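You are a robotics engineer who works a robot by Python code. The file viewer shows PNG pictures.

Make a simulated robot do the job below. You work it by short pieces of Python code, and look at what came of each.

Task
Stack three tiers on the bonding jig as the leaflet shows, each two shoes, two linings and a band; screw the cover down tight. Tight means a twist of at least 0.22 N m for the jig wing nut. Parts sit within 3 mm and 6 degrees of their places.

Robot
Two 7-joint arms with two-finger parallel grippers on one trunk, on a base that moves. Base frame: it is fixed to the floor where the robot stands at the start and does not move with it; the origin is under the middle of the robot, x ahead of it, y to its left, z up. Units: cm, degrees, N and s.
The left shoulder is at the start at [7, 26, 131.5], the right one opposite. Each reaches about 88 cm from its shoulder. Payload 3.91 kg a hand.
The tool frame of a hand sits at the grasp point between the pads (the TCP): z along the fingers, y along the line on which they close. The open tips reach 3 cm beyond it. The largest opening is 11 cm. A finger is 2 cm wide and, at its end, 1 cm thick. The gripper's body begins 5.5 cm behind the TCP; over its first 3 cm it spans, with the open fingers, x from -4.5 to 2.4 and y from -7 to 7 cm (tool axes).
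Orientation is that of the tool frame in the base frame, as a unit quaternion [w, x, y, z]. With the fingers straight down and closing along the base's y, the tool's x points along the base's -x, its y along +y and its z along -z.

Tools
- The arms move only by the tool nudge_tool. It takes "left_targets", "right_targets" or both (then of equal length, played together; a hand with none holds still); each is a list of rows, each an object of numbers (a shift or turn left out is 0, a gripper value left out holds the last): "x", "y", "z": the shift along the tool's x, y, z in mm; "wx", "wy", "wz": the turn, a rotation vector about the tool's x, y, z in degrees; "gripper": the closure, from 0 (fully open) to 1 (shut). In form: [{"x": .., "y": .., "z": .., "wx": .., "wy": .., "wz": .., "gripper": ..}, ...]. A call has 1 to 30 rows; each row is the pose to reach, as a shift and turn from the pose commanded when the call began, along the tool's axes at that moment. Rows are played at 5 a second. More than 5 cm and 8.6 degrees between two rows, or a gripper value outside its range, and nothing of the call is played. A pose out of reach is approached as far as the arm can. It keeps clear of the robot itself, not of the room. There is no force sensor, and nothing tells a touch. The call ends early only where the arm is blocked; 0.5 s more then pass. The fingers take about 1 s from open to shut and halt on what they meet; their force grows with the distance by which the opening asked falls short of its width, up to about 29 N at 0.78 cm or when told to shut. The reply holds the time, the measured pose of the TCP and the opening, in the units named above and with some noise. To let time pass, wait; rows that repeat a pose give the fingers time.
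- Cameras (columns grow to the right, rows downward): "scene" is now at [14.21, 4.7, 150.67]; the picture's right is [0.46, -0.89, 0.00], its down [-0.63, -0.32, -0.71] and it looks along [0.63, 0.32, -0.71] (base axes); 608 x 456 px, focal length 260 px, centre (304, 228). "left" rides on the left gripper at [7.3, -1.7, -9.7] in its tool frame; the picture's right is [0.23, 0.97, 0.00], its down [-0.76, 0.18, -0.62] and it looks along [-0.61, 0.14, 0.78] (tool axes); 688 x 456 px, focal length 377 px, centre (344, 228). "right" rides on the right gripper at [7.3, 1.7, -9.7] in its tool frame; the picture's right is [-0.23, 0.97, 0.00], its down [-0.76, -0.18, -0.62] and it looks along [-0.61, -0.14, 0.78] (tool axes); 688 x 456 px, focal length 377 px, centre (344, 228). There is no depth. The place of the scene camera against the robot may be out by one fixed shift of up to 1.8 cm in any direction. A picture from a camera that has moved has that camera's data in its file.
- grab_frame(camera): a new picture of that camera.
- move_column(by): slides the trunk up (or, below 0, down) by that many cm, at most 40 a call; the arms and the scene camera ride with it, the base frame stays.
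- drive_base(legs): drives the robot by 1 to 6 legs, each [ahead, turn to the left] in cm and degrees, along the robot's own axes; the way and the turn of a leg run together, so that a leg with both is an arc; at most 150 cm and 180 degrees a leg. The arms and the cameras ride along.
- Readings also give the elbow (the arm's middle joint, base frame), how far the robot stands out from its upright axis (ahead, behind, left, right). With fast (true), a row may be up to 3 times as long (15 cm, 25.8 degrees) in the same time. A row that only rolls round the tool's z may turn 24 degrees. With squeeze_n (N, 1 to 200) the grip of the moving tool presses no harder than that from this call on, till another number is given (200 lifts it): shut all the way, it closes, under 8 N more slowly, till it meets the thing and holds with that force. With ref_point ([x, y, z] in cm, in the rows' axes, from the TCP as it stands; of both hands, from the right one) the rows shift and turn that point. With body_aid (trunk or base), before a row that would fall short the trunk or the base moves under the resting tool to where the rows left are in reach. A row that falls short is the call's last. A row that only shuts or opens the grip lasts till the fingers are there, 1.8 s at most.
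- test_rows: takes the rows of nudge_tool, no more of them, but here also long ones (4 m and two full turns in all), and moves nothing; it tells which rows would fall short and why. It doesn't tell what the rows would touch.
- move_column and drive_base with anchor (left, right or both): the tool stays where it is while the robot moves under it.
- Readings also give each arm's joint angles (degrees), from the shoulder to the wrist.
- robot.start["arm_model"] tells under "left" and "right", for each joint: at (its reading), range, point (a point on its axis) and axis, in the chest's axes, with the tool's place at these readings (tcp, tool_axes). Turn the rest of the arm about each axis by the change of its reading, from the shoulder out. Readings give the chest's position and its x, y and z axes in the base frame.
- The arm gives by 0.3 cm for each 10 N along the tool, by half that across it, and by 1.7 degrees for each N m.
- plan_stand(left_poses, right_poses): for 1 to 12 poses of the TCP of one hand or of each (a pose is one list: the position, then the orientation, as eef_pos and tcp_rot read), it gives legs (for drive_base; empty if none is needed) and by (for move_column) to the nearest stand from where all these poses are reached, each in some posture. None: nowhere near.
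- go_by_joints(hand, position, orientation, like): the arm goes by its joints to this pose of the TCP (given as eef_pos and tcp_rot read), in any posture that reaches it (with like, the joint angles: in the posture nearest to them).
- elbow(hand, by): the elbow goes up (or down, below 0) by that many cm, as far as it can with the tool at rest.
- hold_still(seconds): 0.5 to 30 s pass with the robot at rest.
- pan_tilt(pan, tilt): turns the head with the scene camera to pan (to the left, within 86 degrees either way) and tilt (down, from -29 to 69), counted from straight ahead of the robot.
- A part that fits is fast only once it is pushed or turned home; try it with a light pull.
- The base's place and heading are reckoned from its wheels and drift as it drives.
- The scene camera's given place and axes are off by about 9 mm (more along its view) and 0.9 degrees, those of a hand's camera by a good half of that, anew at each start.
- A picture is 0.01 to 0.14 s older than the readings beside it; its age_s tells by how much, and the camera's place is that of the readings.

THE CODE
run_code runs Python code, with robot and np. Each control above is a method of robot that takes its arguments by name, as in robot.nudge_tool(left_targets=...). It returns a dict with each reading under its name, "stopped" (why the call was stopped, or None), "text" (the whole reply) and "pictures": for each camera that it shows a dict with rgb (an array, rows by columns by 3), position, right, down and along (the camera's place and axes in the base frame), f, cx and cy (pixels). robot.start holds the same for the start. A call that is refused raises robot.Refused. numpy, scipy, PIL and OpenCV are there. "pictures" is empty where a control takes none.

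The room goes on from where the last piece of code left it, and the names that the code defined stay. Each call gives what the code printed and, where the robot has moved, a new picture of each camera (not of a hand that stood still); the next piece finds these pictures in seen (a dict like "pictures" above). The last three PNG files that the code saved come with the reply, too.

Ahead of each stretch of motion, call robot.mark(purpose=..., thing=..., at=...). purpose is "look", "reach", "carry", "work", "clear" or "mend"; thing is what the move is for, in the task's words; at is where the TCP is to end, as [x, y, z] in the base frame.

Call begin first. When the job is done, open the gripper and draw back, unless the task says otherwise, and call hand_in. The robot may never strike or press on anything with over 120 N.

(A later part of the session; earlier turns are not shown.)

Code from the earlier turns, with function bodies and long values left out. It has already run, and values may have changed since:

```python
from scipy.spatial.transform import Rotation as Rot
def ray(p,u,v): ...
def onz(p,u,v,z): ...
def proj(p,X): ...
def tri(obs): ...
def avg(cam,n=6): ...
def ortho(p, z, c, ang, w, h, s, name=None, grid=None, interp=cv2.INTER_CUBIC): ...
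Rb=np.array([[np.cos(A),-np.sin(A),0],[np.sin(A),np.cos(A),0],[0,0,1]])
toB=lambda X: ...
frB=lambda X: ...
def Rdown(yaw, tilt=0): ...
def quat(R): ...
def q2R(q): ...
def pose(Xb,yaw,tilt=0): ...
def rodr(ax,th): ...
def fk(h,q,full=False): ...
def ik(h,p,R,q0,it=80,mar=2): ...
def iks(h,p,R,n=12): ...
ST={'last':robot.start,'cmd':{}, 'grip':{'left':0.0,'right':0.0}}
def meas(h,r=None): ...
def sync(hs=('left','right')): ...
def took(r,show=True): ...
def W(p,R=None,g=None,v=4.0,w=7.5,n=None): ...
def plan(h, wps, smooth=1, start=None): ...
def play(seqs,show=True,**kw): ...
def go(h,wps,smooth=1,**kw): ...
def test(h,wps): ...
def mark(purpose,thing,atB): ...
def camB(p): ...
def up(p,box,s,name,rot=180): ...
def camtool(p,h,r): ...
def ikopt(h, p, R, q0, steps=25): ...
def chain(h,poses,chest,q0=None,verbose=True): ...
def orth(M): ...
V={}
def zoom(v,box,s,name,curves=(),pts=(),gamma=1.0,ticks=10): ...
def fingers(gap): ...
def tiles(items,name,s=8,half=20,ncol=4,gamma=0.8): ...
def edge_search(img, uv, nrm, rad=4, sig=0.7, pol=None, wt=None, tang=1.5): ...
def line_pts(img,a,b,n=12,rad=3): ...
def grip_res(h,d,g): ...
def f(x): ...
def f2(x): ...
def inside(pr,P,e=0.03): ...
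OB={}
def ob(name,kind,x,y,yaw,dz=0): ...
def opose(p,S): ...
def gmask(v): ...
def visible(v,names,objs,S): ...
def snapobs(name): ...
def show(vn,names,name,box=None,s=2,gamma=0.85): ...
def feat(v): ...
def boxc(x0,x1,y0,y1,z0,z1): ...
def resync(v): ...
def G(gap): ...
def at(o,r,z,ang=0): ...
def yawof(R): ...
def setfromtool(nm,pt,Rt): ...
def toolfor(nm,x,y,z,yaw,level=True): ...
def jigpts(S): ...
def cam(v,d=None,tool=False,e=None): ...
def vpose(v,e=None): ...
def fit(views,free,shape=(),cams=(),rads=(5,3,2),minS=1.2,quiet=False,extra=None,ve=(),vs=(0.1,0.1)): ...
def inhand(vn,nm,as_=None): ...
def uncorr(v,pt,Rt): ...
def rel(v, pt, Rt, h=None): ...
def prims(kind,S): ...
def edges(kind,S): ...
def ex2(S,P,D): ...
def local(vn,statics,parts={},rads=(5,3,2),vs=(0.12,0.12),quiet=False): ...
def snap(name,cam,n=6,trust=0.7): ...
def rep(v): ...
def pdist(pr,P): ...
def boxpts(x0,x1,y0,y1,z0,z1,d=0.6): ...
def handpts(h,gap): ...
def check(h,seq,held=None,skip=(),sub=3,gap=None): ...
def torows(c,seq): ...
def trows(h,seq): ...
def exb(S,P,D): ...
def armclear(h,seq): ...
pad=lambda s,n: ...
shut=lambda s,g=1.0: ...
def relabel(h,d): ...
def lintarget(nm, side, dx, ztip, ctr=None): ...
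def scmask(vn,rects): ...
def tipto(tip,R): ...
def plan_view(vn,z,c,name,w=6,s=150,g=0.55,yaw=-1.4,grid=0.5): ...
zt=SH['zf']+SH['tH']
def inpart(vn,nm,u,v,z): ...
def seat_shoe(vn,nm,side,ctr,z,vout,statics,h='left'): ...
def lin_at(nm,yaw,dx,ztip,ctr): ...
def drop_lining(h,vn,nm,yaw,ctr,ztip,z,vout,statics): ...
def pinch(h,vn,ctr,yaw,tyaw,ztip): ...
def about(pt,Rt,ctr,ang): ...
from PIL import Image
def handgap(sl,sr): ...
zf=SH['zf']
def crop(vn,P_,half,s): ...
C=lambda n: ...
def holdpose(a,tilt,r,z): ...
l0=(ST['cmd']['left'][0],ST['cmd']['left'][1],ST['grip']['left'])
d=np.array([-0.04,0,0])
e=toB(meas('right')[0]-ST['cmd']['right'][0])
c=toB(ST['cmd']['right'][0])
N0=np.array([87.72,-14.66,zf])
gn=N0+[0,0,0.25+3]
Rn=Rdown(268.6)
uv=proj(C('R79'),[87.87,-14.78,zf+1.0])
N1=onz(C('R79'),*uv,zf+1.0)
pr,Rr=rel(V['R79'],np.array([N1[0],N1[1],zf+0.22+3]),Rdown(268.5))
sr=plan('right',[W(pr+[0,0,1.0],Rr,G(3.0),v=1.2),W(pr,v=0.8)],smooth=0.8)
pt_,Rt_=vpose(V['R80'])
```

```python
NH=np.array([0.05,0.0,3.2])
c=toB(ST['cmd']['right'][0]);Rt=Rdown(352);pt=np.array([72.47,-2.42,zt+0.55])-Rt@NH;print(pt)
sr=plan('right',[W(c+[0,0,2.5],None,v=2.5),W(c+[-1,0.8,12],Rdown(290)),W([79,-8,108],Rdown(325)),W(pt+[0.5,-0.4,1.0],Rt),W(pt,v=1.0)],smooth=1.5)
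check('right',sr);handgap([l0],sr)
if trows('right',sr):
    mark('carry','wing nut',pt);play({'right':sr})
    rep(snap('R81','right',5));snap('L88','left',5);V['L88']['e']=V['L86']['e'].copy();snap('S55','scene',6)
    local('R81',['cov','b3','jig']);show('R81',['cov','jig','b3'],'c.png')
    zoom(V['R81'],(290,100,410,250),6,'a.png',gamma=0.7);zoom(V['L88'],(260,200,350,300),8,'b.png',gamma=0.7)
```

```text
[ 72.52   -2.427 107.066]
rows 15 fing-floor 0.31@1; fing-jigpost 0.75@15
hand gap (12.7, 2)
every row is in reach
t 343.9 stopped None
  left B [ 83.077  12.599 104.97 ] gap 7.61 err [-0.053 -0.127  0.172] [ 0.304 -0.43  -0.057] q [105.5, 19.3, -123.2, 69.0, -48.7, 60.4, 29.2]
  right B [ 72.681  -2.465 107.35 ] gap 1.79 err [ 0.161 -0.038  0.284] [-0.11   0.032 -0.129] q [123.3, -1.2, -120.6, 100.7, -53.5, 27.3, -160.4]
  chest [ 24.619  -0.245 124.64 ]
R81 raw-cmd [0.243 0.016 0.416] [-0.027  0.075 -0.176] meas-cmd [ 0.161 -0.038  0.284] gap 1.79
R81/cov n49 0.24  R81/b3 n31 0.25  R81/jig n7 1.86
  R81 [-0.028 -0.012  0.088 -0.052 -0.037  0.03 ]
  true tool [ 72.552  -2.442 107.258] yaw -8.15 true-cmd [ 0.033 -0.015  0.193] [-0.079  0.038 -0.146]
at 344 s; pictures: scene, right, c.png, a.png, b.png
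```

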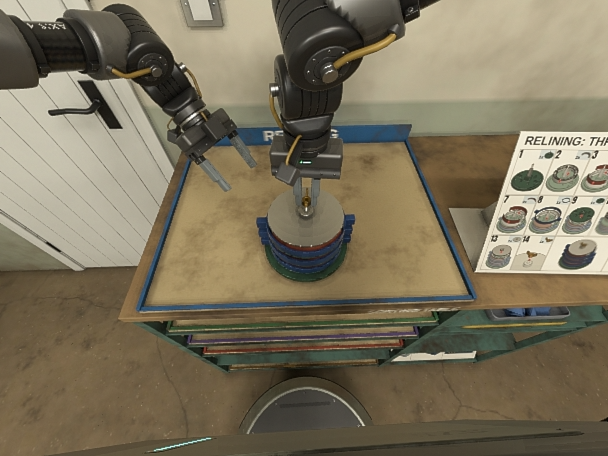

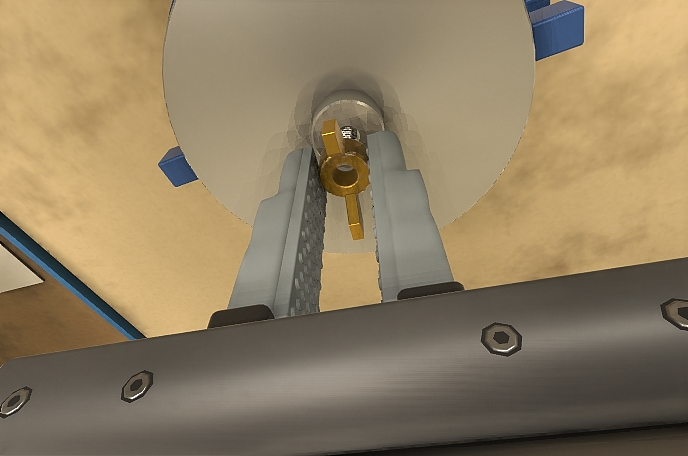

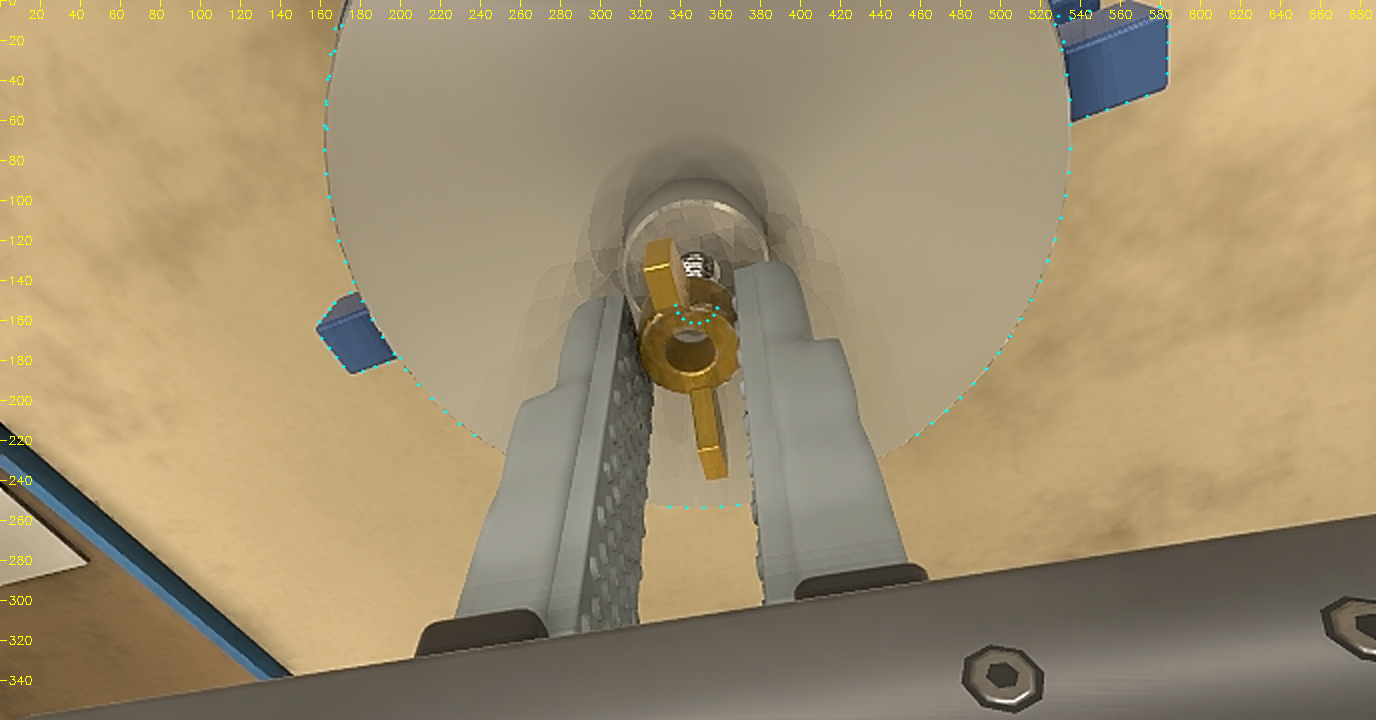

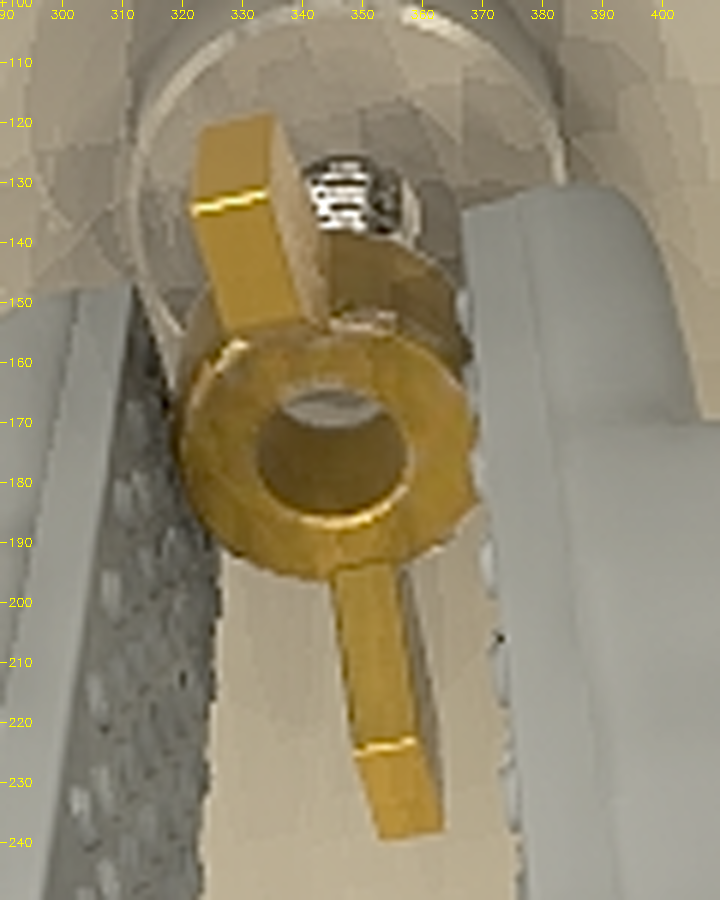

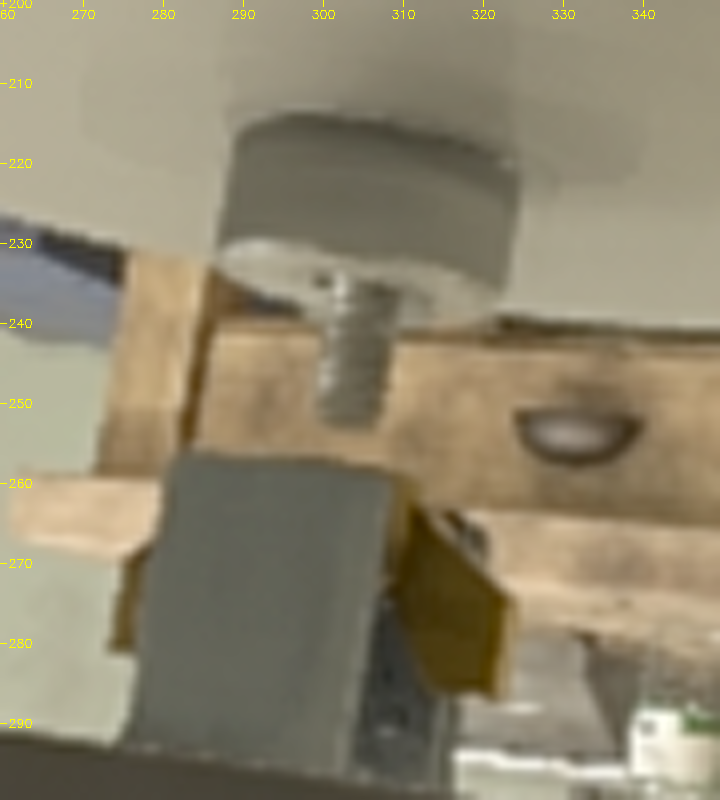

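```python
def circ(cx,cy,z,r): th=np.linspace(0,2*np.pi,41);return np.c_[cx+r*np.cos(th),cy+r*np.sin(th),np.full(41,z)]
def nutcurves(pt,Rt,ang=0,NH_=None):
    o=pt+Rt@(NH if NH_ is None else NH_);Rn_=Rt@np.diag([1.,-1,-1])@Rot.from_euler('z',ang,degrees=True).as_matrix()
    L=[circ(0,0,1.0,0.44),circ(0,0,0.97,0.9),circ(0,0,0,0.9)]
    for s in (-1,1):
        for y in (-0.19,0.19): L.append(np.array([[s*0.85,y,1.0],[s*1.43,y,2.0],[s*2.1,y,2.0],[s*2.1,y,0.95],[s*0.9,y,0.15]]))
    return [l@Rn_.T+o for l in L]
def studcurves(sx,sy,ztop,zh): return [circ(sx,sy,ztop,0.29),circ(sx,sy,ztop-0.1,0.39),circ(sx,sy,zh,0.46),circ(sx,sy,zh,1.47)]
ST_=[72.53,-2.35];zh=zf+11.38+1.63;ztp=zt+0.08
def nutview(vr,vl,ang=0,NH_=None,name='a.png'):
    pt_,Rt_=vpose(V[vr]);cv=nutcurves(pt_,Rt_,ang,NH_)+studcurves(*ST_,ztp,zh)
    a=zoom(V[vr],(290,100,410,250),6,None,curves=[proj(C(vr),q) for q in cv],gamma=0.7);b=zoom(V[vl],(260,200,350,300),9,None,curves=[proj(C(vl),q) for q in cv],gamma=0.7)
    Image.fromarray(np.hstack([a,b])).save(name);print('nut bottom centre',pt_+Rt_@(NH if NH_ is None else NH_))
nutview('R81','L88')
plan_view('R81',zh,ST_,'b.png',w=4,s=200,grid=0.25);
```

```text
nut bottom centre [ 72.5    -2.439 104.058]
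at 344 s; pictures: a.png, b.png
```

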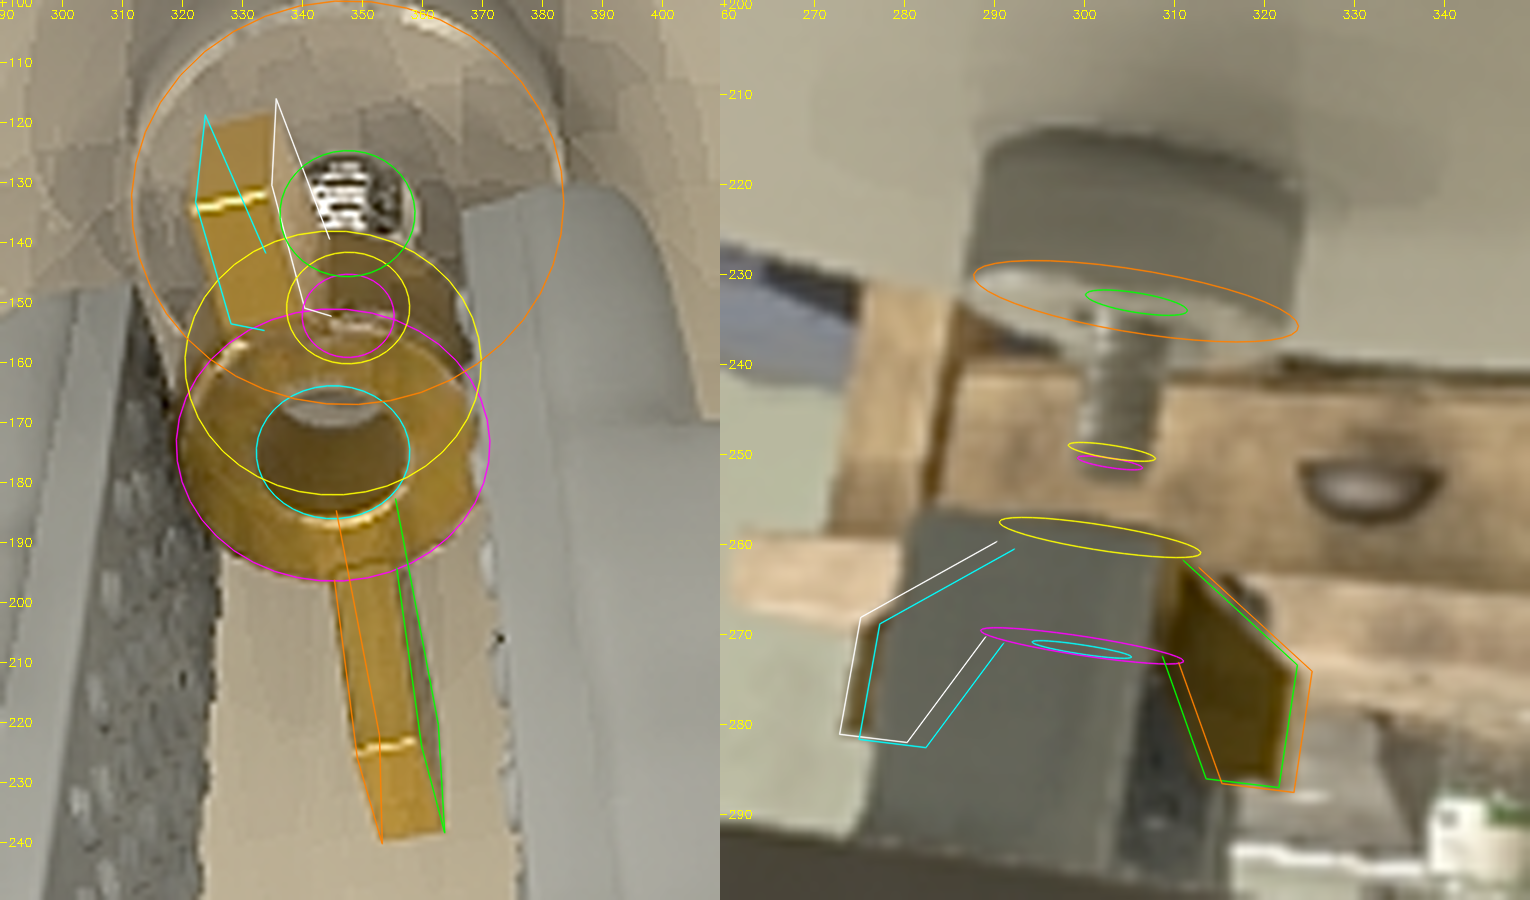

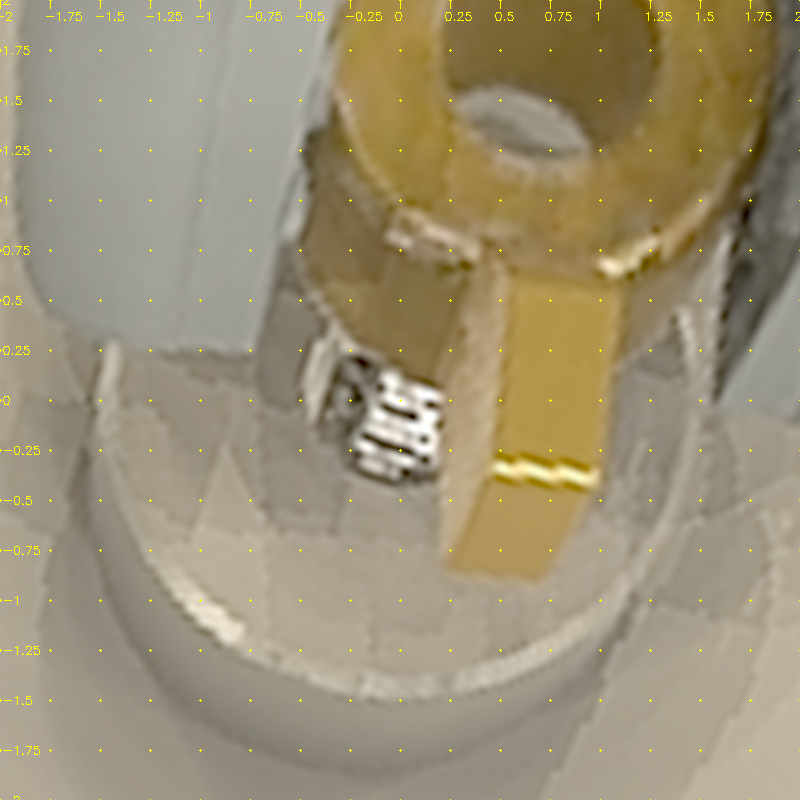

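```python
ztp=103.55;zh=102.1;ST_=[72.52,-2.34]
c=toB(ST['cmd']['right'][0]);d=np.array([0.03,0.10,0]);mark('carry','wing nut',c+d+[0,0,-0.85])
go('right',[W(c+d+[0,0,-0.25],n=1.2),W(c+d+[0,0,-0.85],v=0.3),W(None,n=0.5)],smooth=0.4,show=False)
rep(snap('R82','right',3));snap('L89','left',4);V['L89']['e']=V['L86']['e'].copy()
V['R82']['e']=V['R81']['e'].copy();local('R82',['cov','b3']);nutview('R82','L89')
```

```text
R82 raw-cmd [0.12  0.028 0.553] [-0.155  0.075 -0.297] meas-cmd [0.034 0.037 0.324] gap 1.79
R82/cov n51 0.23  R82/b3 n33 0.23
  R82 [ 0.035  0.036  0.165 -0.045 -0.017  0.072]
  true tool [ 72.608  -2.281 106.513] yaw -8.22 true-cmd [0.058 0.046 0.297] [-0.2    0.058 -0.225]
nut bottom centre [ 72.555  -2.285 103.313]
at 345 s; pictures: scene, right, a.png
```

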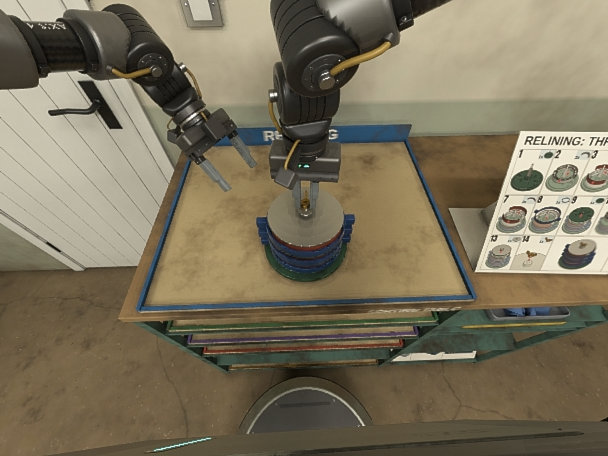

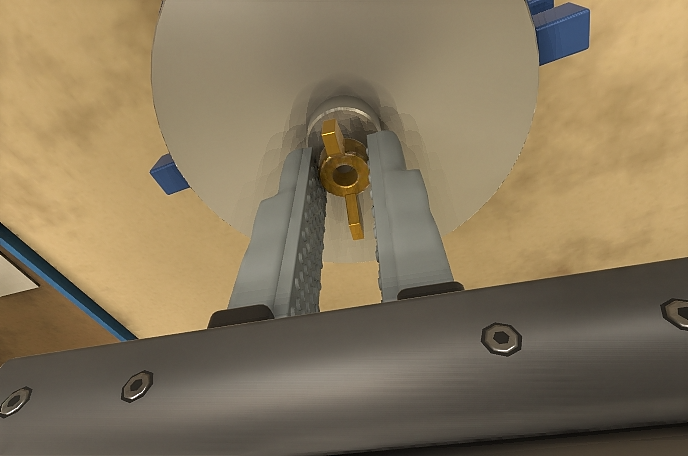

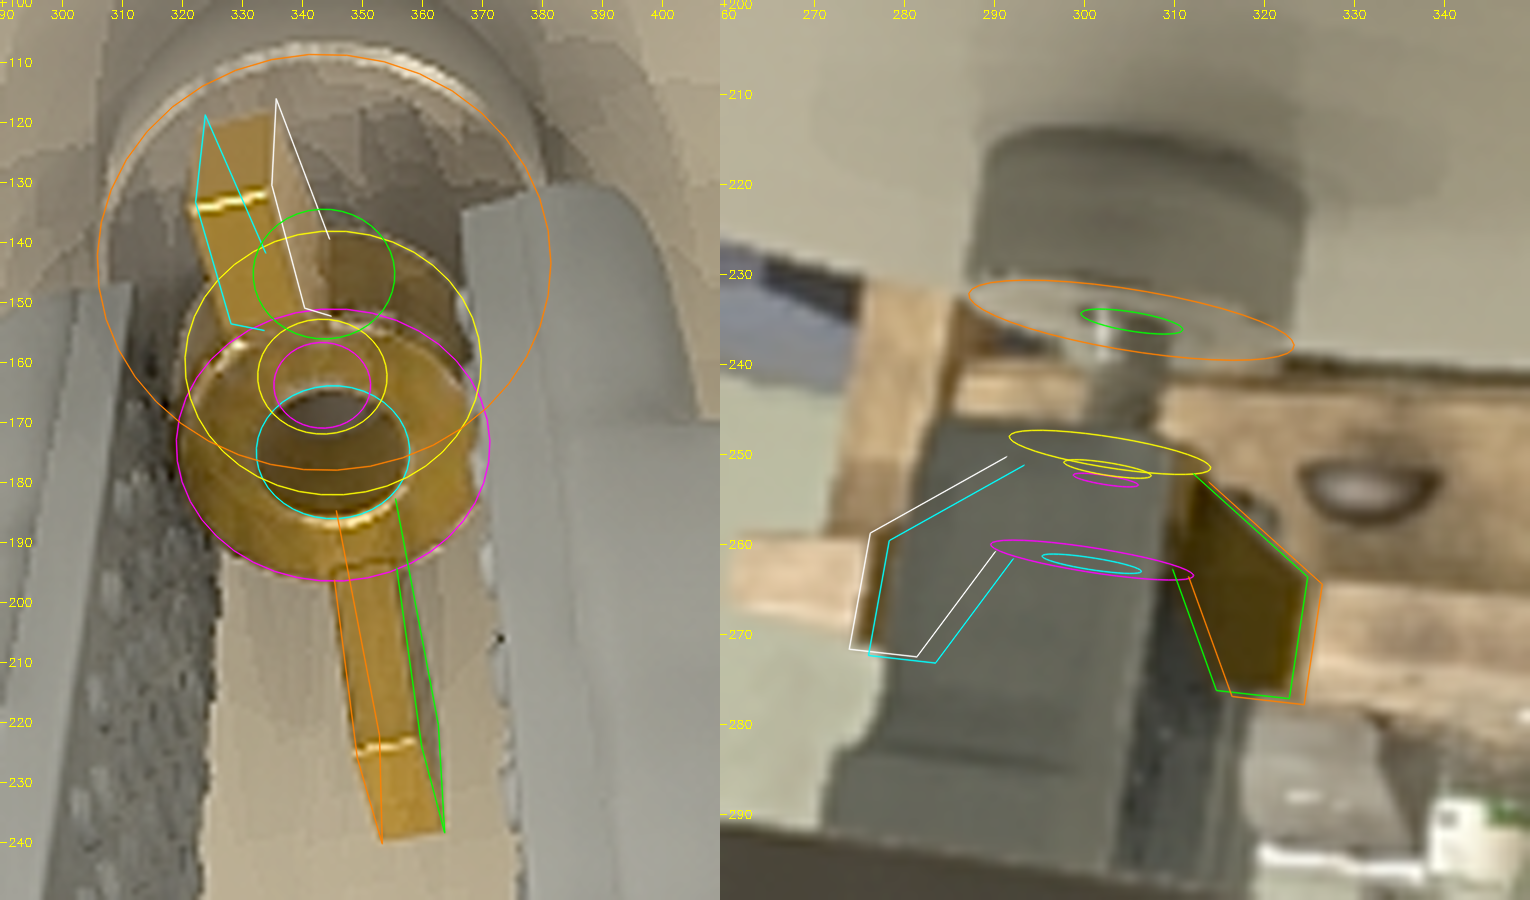

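```python
c=toB(ST['cmd']['right'][0]);d=np.array([-0.05,-0.04,-0.35]);mark('work','wing nut',c+d)
go('right',[W(c+d,n=1.5),W(None,n=0.5)],smooth=0,show=False)
rep(snap('R83','right',3));snap('L90','left',4);V['L90']['e']=V['L86']['e'].copy()
V['R83']['e']=V['R82']['e'].copy();local('R83',['cov','b3'],vs=(0.3,0.12));nutview('R83','L90')
```

```text
R83 raw-cmd [ 0.269 -0.014  0.493] [-0.216  0.014 -0.369] meas-cmd [0.105 0.1   0.154] gap 1.79
R83/cov n51 0.21  R83/b3 n33 0.30
  R83 [ 0.016  0.039  0.097 -0.031  0.003  0.086]
  true tool [ 72.572  -2.315 106.06 ] yaw -8.28 true-cmd [0.072 0.052 0.194] [-0.248  0.017 -0.282]
nut bottom centre [ 72.521  -2.321 102.86 ]
at 346 s; pictures: scene, right, a.png
```

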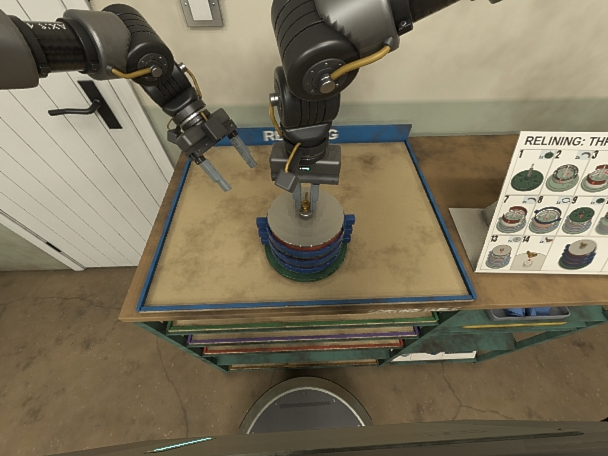

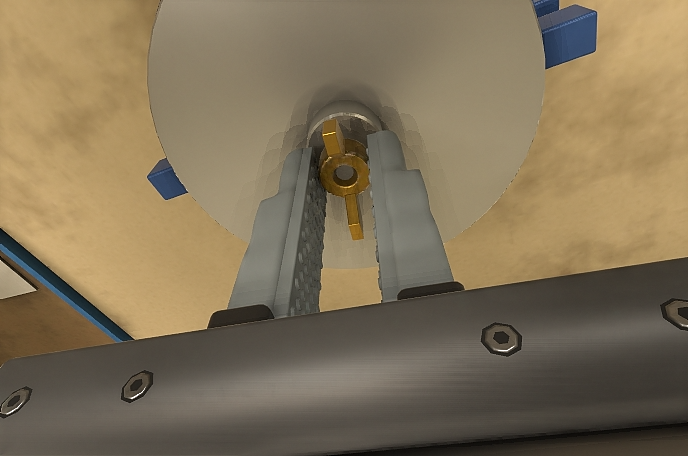

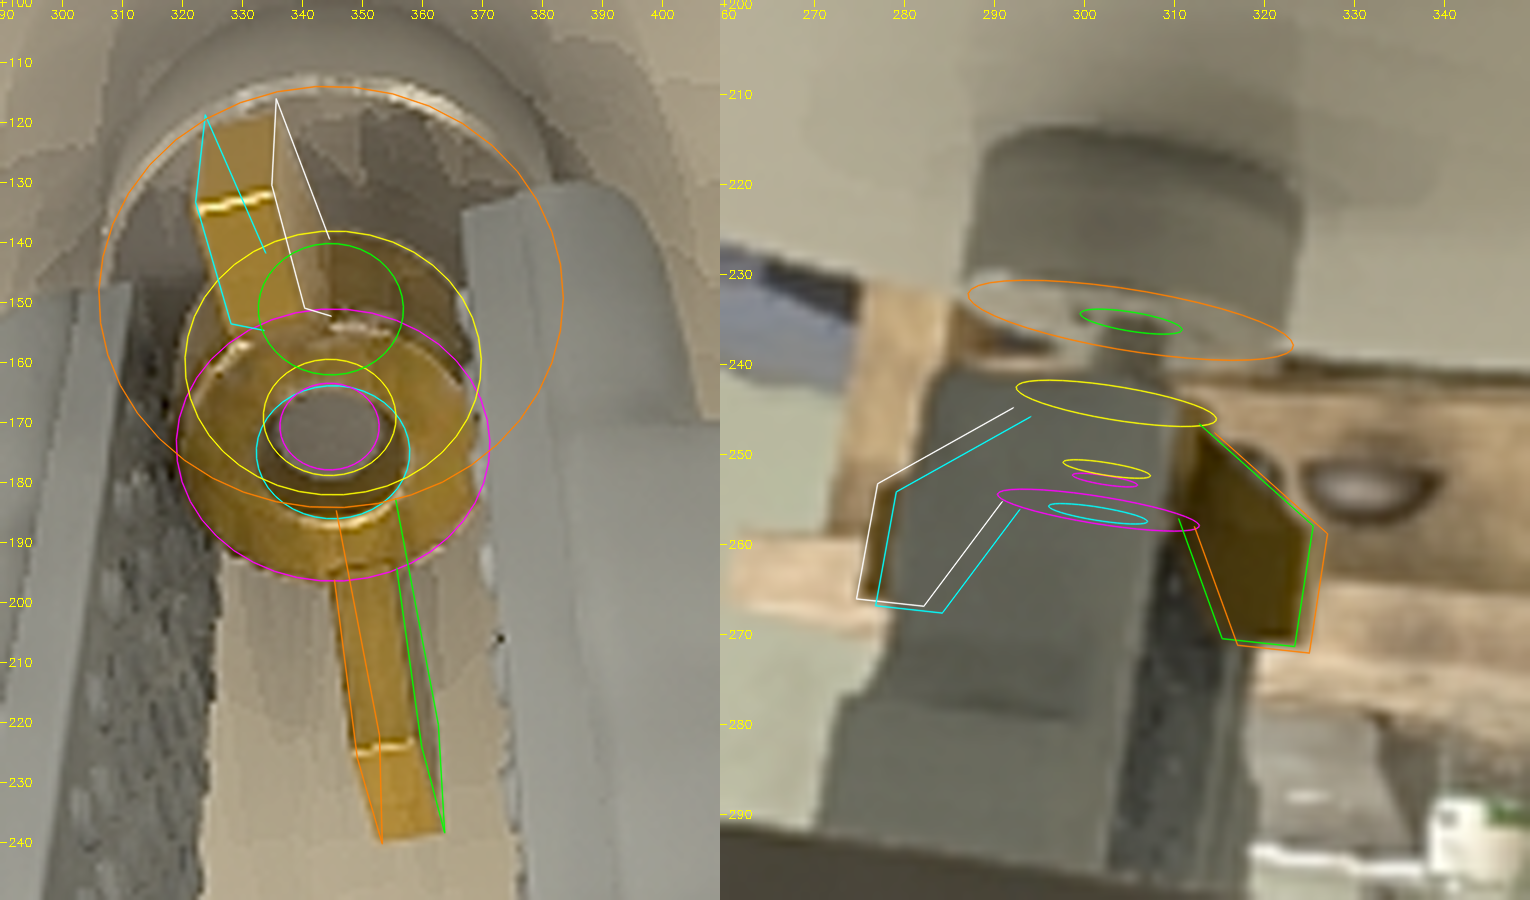

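```python
c=toB(ST['cmd']['right'][0]);d=np.array([-0.01,-0.01,-0.6]);mark('work','wing nut',c+d)
go('right',[W(c+d,n=2.5),W(None,n=0.5)],smooth=0,show=False)
rep(snap('R84','right',3));snap('L91','left',4);V['L91']['e']=V['L86']['e'].copy()
V['R84']['e']=V['R83']['e'].copy();local('R84',['cov','b3'],vs=(0.3,0.12),rads=(7,4,2));nutview('R84','L91')
```

```text
R84 raw-cmd [0.204 0.069 1.026] [-0.    -0.098 -0.258] meas-cmd [0.113 0.155 0.654] gap 1.79
R84/cov n52 0.18  R84/b3 n34 0.40
  R84 [ 0.058 -0.025  0.414 -0.072 -0.021  0.076]
  true tool [ 72.595  -2.368 105.932] yaw -8.18 true-cmd [0.106 0.009 0.666] [-0.072 -0.119 -0.182]
nut bottom centre [ 72.552  -2.365 102.732]
at 346 s; pictures: scene, a.png
```

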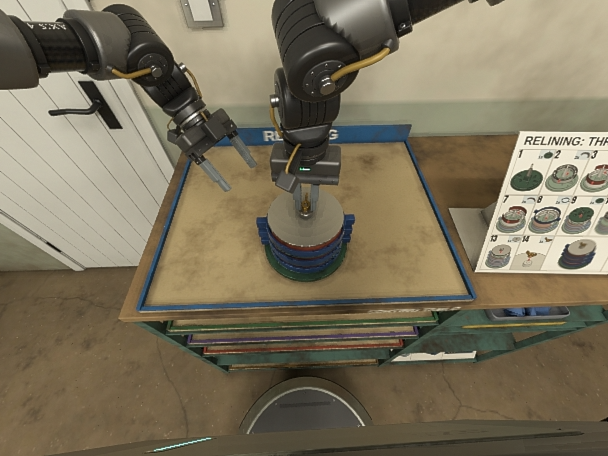

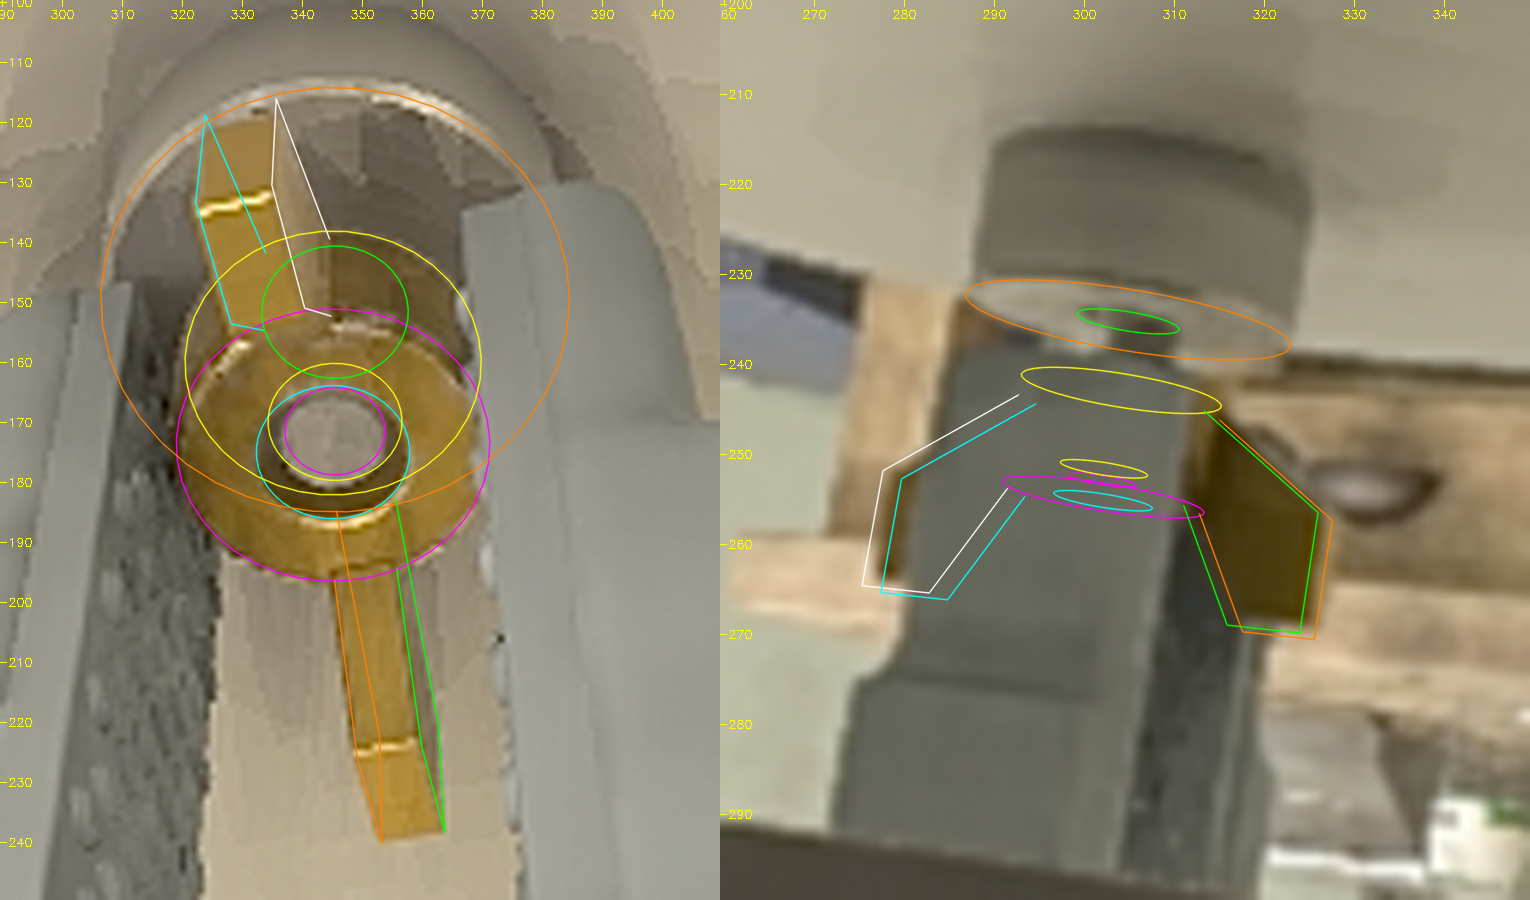

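```python
Ph,Rh=holdpose(53,28,9.75,zf+1.06);uh=np.array([np.cos(np.radians(53)),np.sin(np.radians(53)),0]);print(Ph)
sl=plan('left',[W(Ph+3.0*uh+[0,0,5.5],Rh,G(1.0),n=5),W(Ph+0.5*uh+[0,0,1.3],Rh,G(0.6),v=1.5)],smooth=1.2)
check('left',sl+plan('left',[W(Ph)],start=sl[-1]));ok=trows('left',sl+plan('left',[W(Ph)],start=sl[-1]))
def roll(deg,step=20,dz=0,g=None):
    p,R=ST['cmd']['right'];n=int(np.ceil(abs(deg)/step));g=ST['grip']['right'] if g is None else g
    return [(p+np.array([0,0,dz*k/n]),R@Rot.from_euler('z',deg*k/n,degrees=True).as_matrix(),g) for k in range(1,n+1)]
sr=roll(150,15);print(yawof(Rb.T@sr[-1][1]),len(sl),len(sr));ok&=trows('right',sr);handgap(sl,sr)
print(torows(ST['cmd']['right'],sr)[:2])
```

```text
[79.275  6.542 92.625]
rows 12 fing-jig 0.01@12; fing-b1 0.52@12; fing-floor 0.59@12; fing-l4 1.12@12
every row is in reach
-158.00000000000006 10 10
every row is in reach
hand gap (5.4, 6)
[{'x': 0.0, 'y': 0.0, 'z': 0.0, 'wx': 0.0, 'wy': 0.0, 'wz': 14.999999999999998, 'gripper': 1.0}, {'x': 0.0, 'y': 0.0, 'z': 0.0, 'wx': 0.0, 'wy': 0.0, 'wz': 29.999999999999996, 'gripper': 1.0}]
at 346 s; pictures: scene
```

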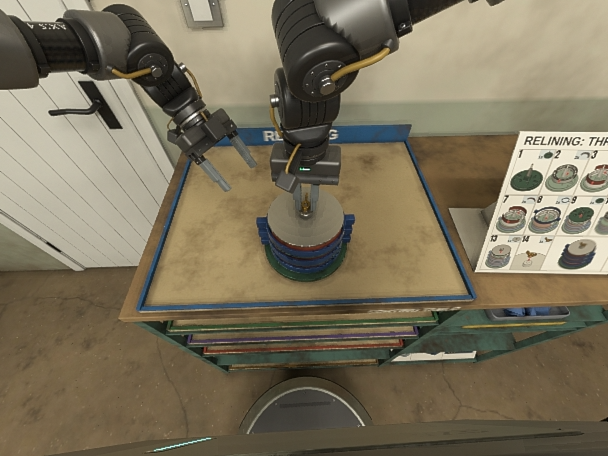

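```python
mark('work','wing nut',toB(ST['cmd']['right'][0]))
play({'left':sl,'right':sr})
rep(snap('R85','right',3));rep(snap('L92','left',4));snap('S56','scene',4)
V['R85']['e']=V['R84']['e']*[0,0,0.5,0,0,0];local('R85',['cov','b3'],vs=(0.3,0.12),rads=(8,4,2))
def nutR(vr,ang=0,name='a.png',NH_=None):
    pt_,Rt_=vpose(V[vr]);cv=nutcurves(pt_,Rt_,ang,NH_)+studcurves(*ST_,ztp,zh);print('nut bottom centre',pt_+Rt_@(NH if NH_ is None else NH_))
    Image.fromarray(np.hstack([zoom(V[vr],(290,100,410,250),6,None,curves=[proj(C(vr),q) for q in cv],gamma=0.7),zoom(V[vr],(290,100,410,250),6,None,gamma=0.7)])).save(name)
nutR('R85');local('L92',['jig','b1','b2','b3']);show('L92',['jig','b1','b2','b3'],'b.png');
```

```text
t 349.5 stopped None
  left B [79.516  6.839 93.91 ] gap 0.67 err [-0.059 -0.102 -0.015] [ 0.315 -0.29   0.22 ] q [97.0, 13.6, -120.8, 77.6, -46.8, 36.3, 35.4]
  right B [ 72.572  -2.242 105.83 ] gap 1.79 err [0.083 0.135 0.564] [-0.346 -0.109  0.156] q [112.7, 1.6, -107.6, 98.4, -70.3, 19.8, -15.7]
  chest [ 24.435  -0.338 124.76 ]
R85 raw-cmd [0.    0.03  0.876] [-0.375 -0.2    0.139] meas-cmd [0.083 0.135 0.564] gap 1.79
L92 raw-cmd [-0.063  0.061 -0.052] [ 0.298 -0.232  0.141] meas-cmd [-0.059 -0.102 -0.015] gap 0.67
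R85/cov n52 0.19  R85/b3 n40 0.29
  R85 [ 0.065 -0.015  0.365  0.013 -0.031  0.039]
  true tool [ 72.567  -2.367 105.847] yaw -157.82 true-cmd [0.078 0.01  0.582] [-0.363 -0.231  0.178]
nut bottom centre [ 72.626  -2.369 102.647]
L92/jig n76 0.24  L92/b1 n56 0.63  L92/b2 n21 0.59
  L92 [-0.    -0.007  0.049  0.086  0.033 -0.024]
  true tool [79.557  6.928 93.963] yaw -126.88 true-cmd [-0.019 -0.013  0.039] [ 0.385 -0.198  0.117]
at 350 s; pictures: scene, right, left, a.png, b.png
```

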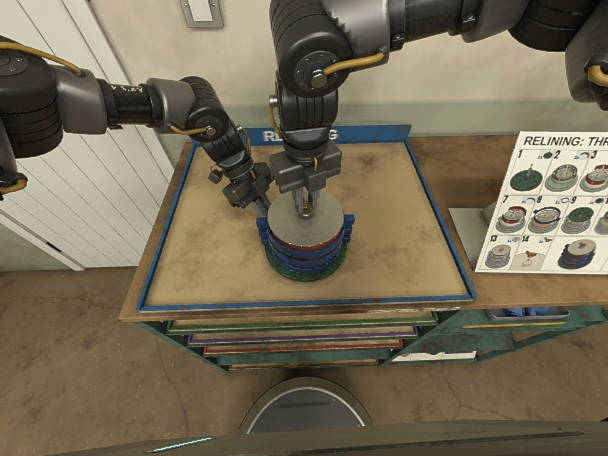

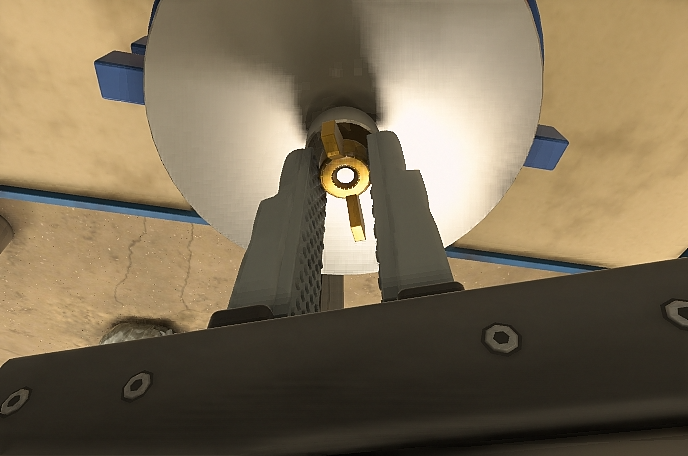

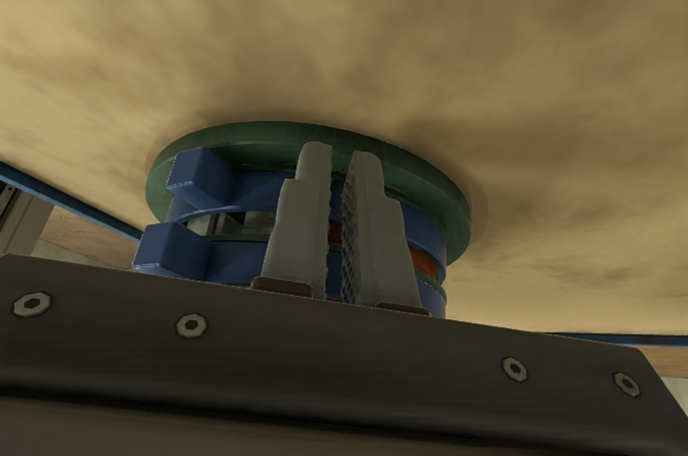

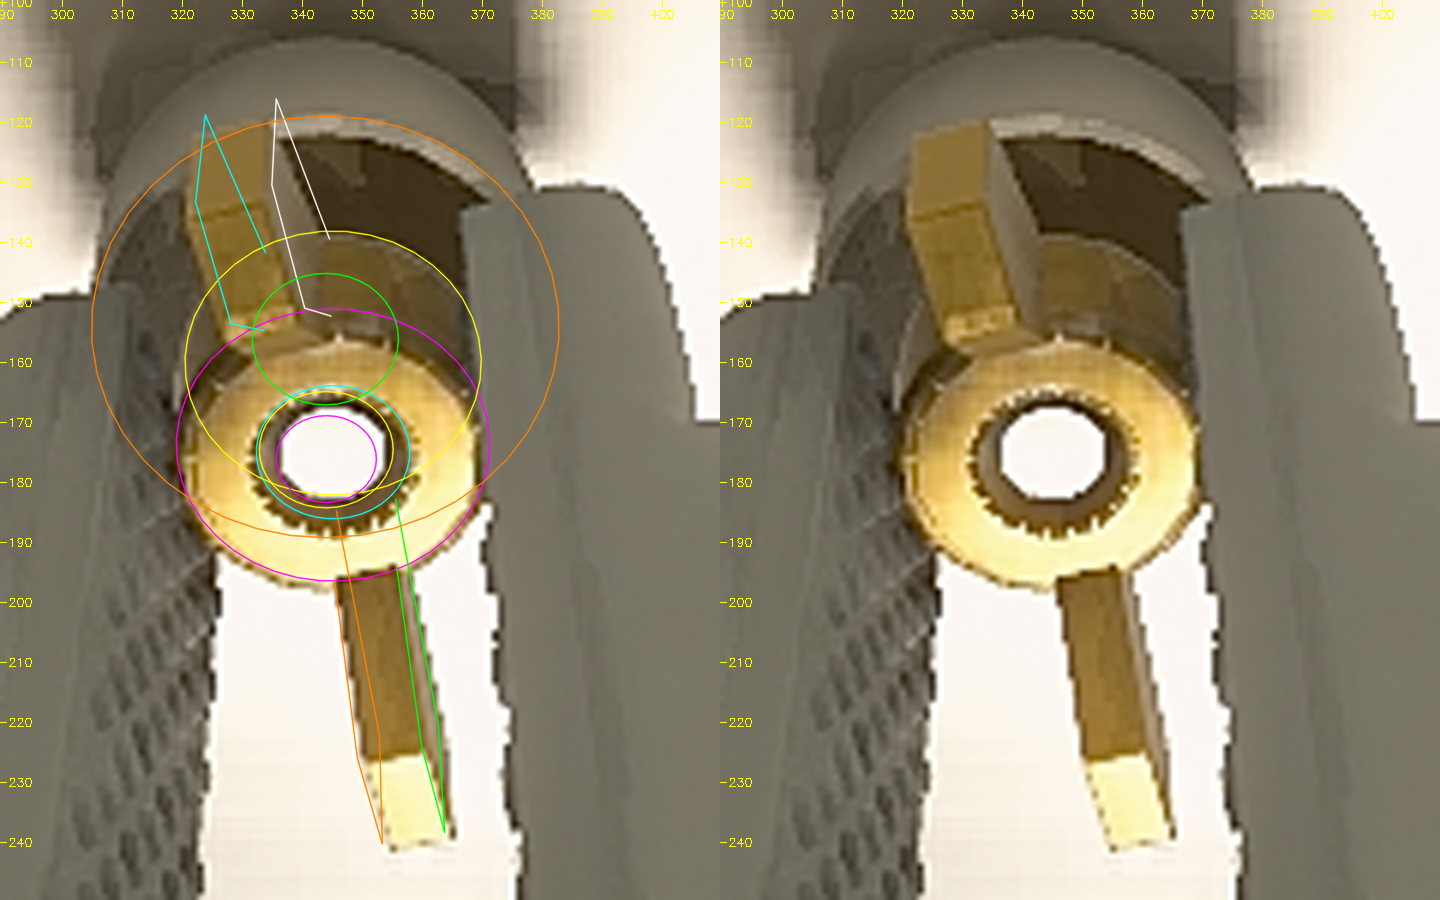

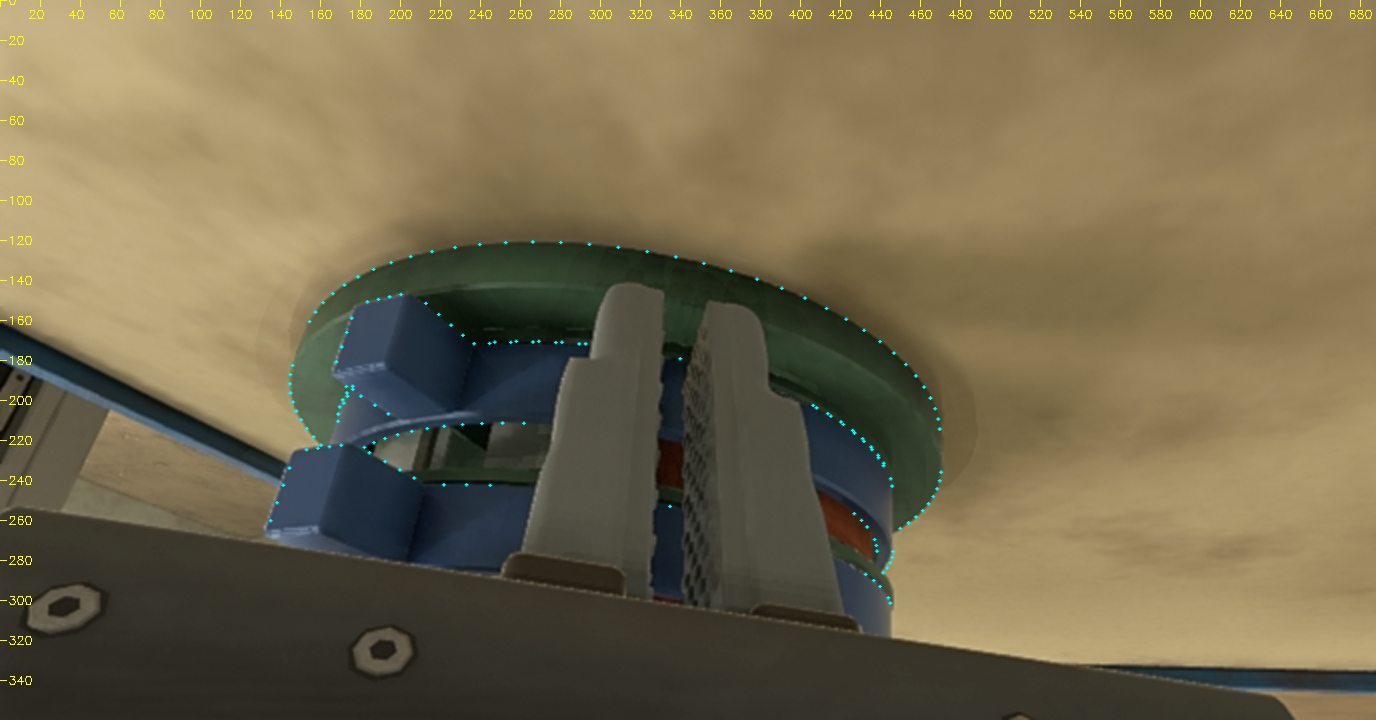

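```python
Pp=Ph+[0,0,-0.38]-0.1*uh
mark('work','bonding jig',Pp)
go('left',[W(Ph+0.05*uh+[0,0,0.2],Rh,v=0.7),W(Pp,v=0.3)],smooth=0.5,show=False)
print('left err',toB(meas('left')[0]-ST['cmd']['left'][0]))
sr=roll(180,15)
if trows('right',sr):
    mark('work','wing nut',toB(ST['cmd']['right'][0]));play({'right':sr})
    rep(snap('R86','right',3));rep(snap('L93','left',3))
    V['R86']['e']=V['R85']['e']*[0,0,0.7,0,0,0];local('R86',['cov','b3'],vs=(0.3,0.12),rads=(8,4,2));nutR('R86')
    V['L93']['e']=np.array([0,0,0.25,0,0,0.]);local('L93',['jig','b1','b2','b3'],vs=(0.3,0.12));show('L93',['jig','b1','b2','b3'],'b.png')
```

```text
left err [ 0.11  -0.052  0.695]
every row is in reach
t 353.5 stopped None
  left B [79.329  6.419 92.94 ] gap 0.68 err [ 0.115 -0.043  0.695] [ 0.16  -0.244  0.068] q [95.4, 13.1, -120.9, 76.7, -46.2, 35.5, 35.1]
  right B [ 72.557  -2.202 105.76 ] gap 1.79 err [0.068 0.175 0.494] [-0.346 -0.109  0.156] q [112.1, 1.6, -107.6, 98.2, -70.4, 19.4, 163.9]
  chest [ 24.345  -0.32  125.16 ]
R86 raw-cmd [0.341 0.108 0.702] [-0.302 -0.333  0.213] meas-cmd [0.068 0.175 0.494] gap 1.79
L93 raw-cmd [0.053 0.094 0.494] [ 0.01  -0.156  0.156] meas-cmd [ 0.115 -0.043  0.695] gap 0.68
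R86/cov n50 0.23  R86/b3 n35 0.75
  R86 [ 0.036  0.004  0.293 -0.033  0.031  0.233]
  true tool [ 72.587  -2.33  105.738] yaw 22.45 true-cmd [0.097 0.047 0.472] [-0.334 -0.303  0.446]
nut bottom centre [ 72.557  -2.368 102.538]
L93/jig n68 0.25  L93/b1 n54 0.65  L93/b2 n12 0.71
  L93 [ 0.111  0.072  0.428  0.097  0.064 -0.001]
  true tool [79.35   6.542 92.851] yaw -126.85 true-cmd [0.136 0.08  0.606] [ 0.107 -0.092  0.155]
at 354 s; pictures: scene, right, left, a.png, b.png
```

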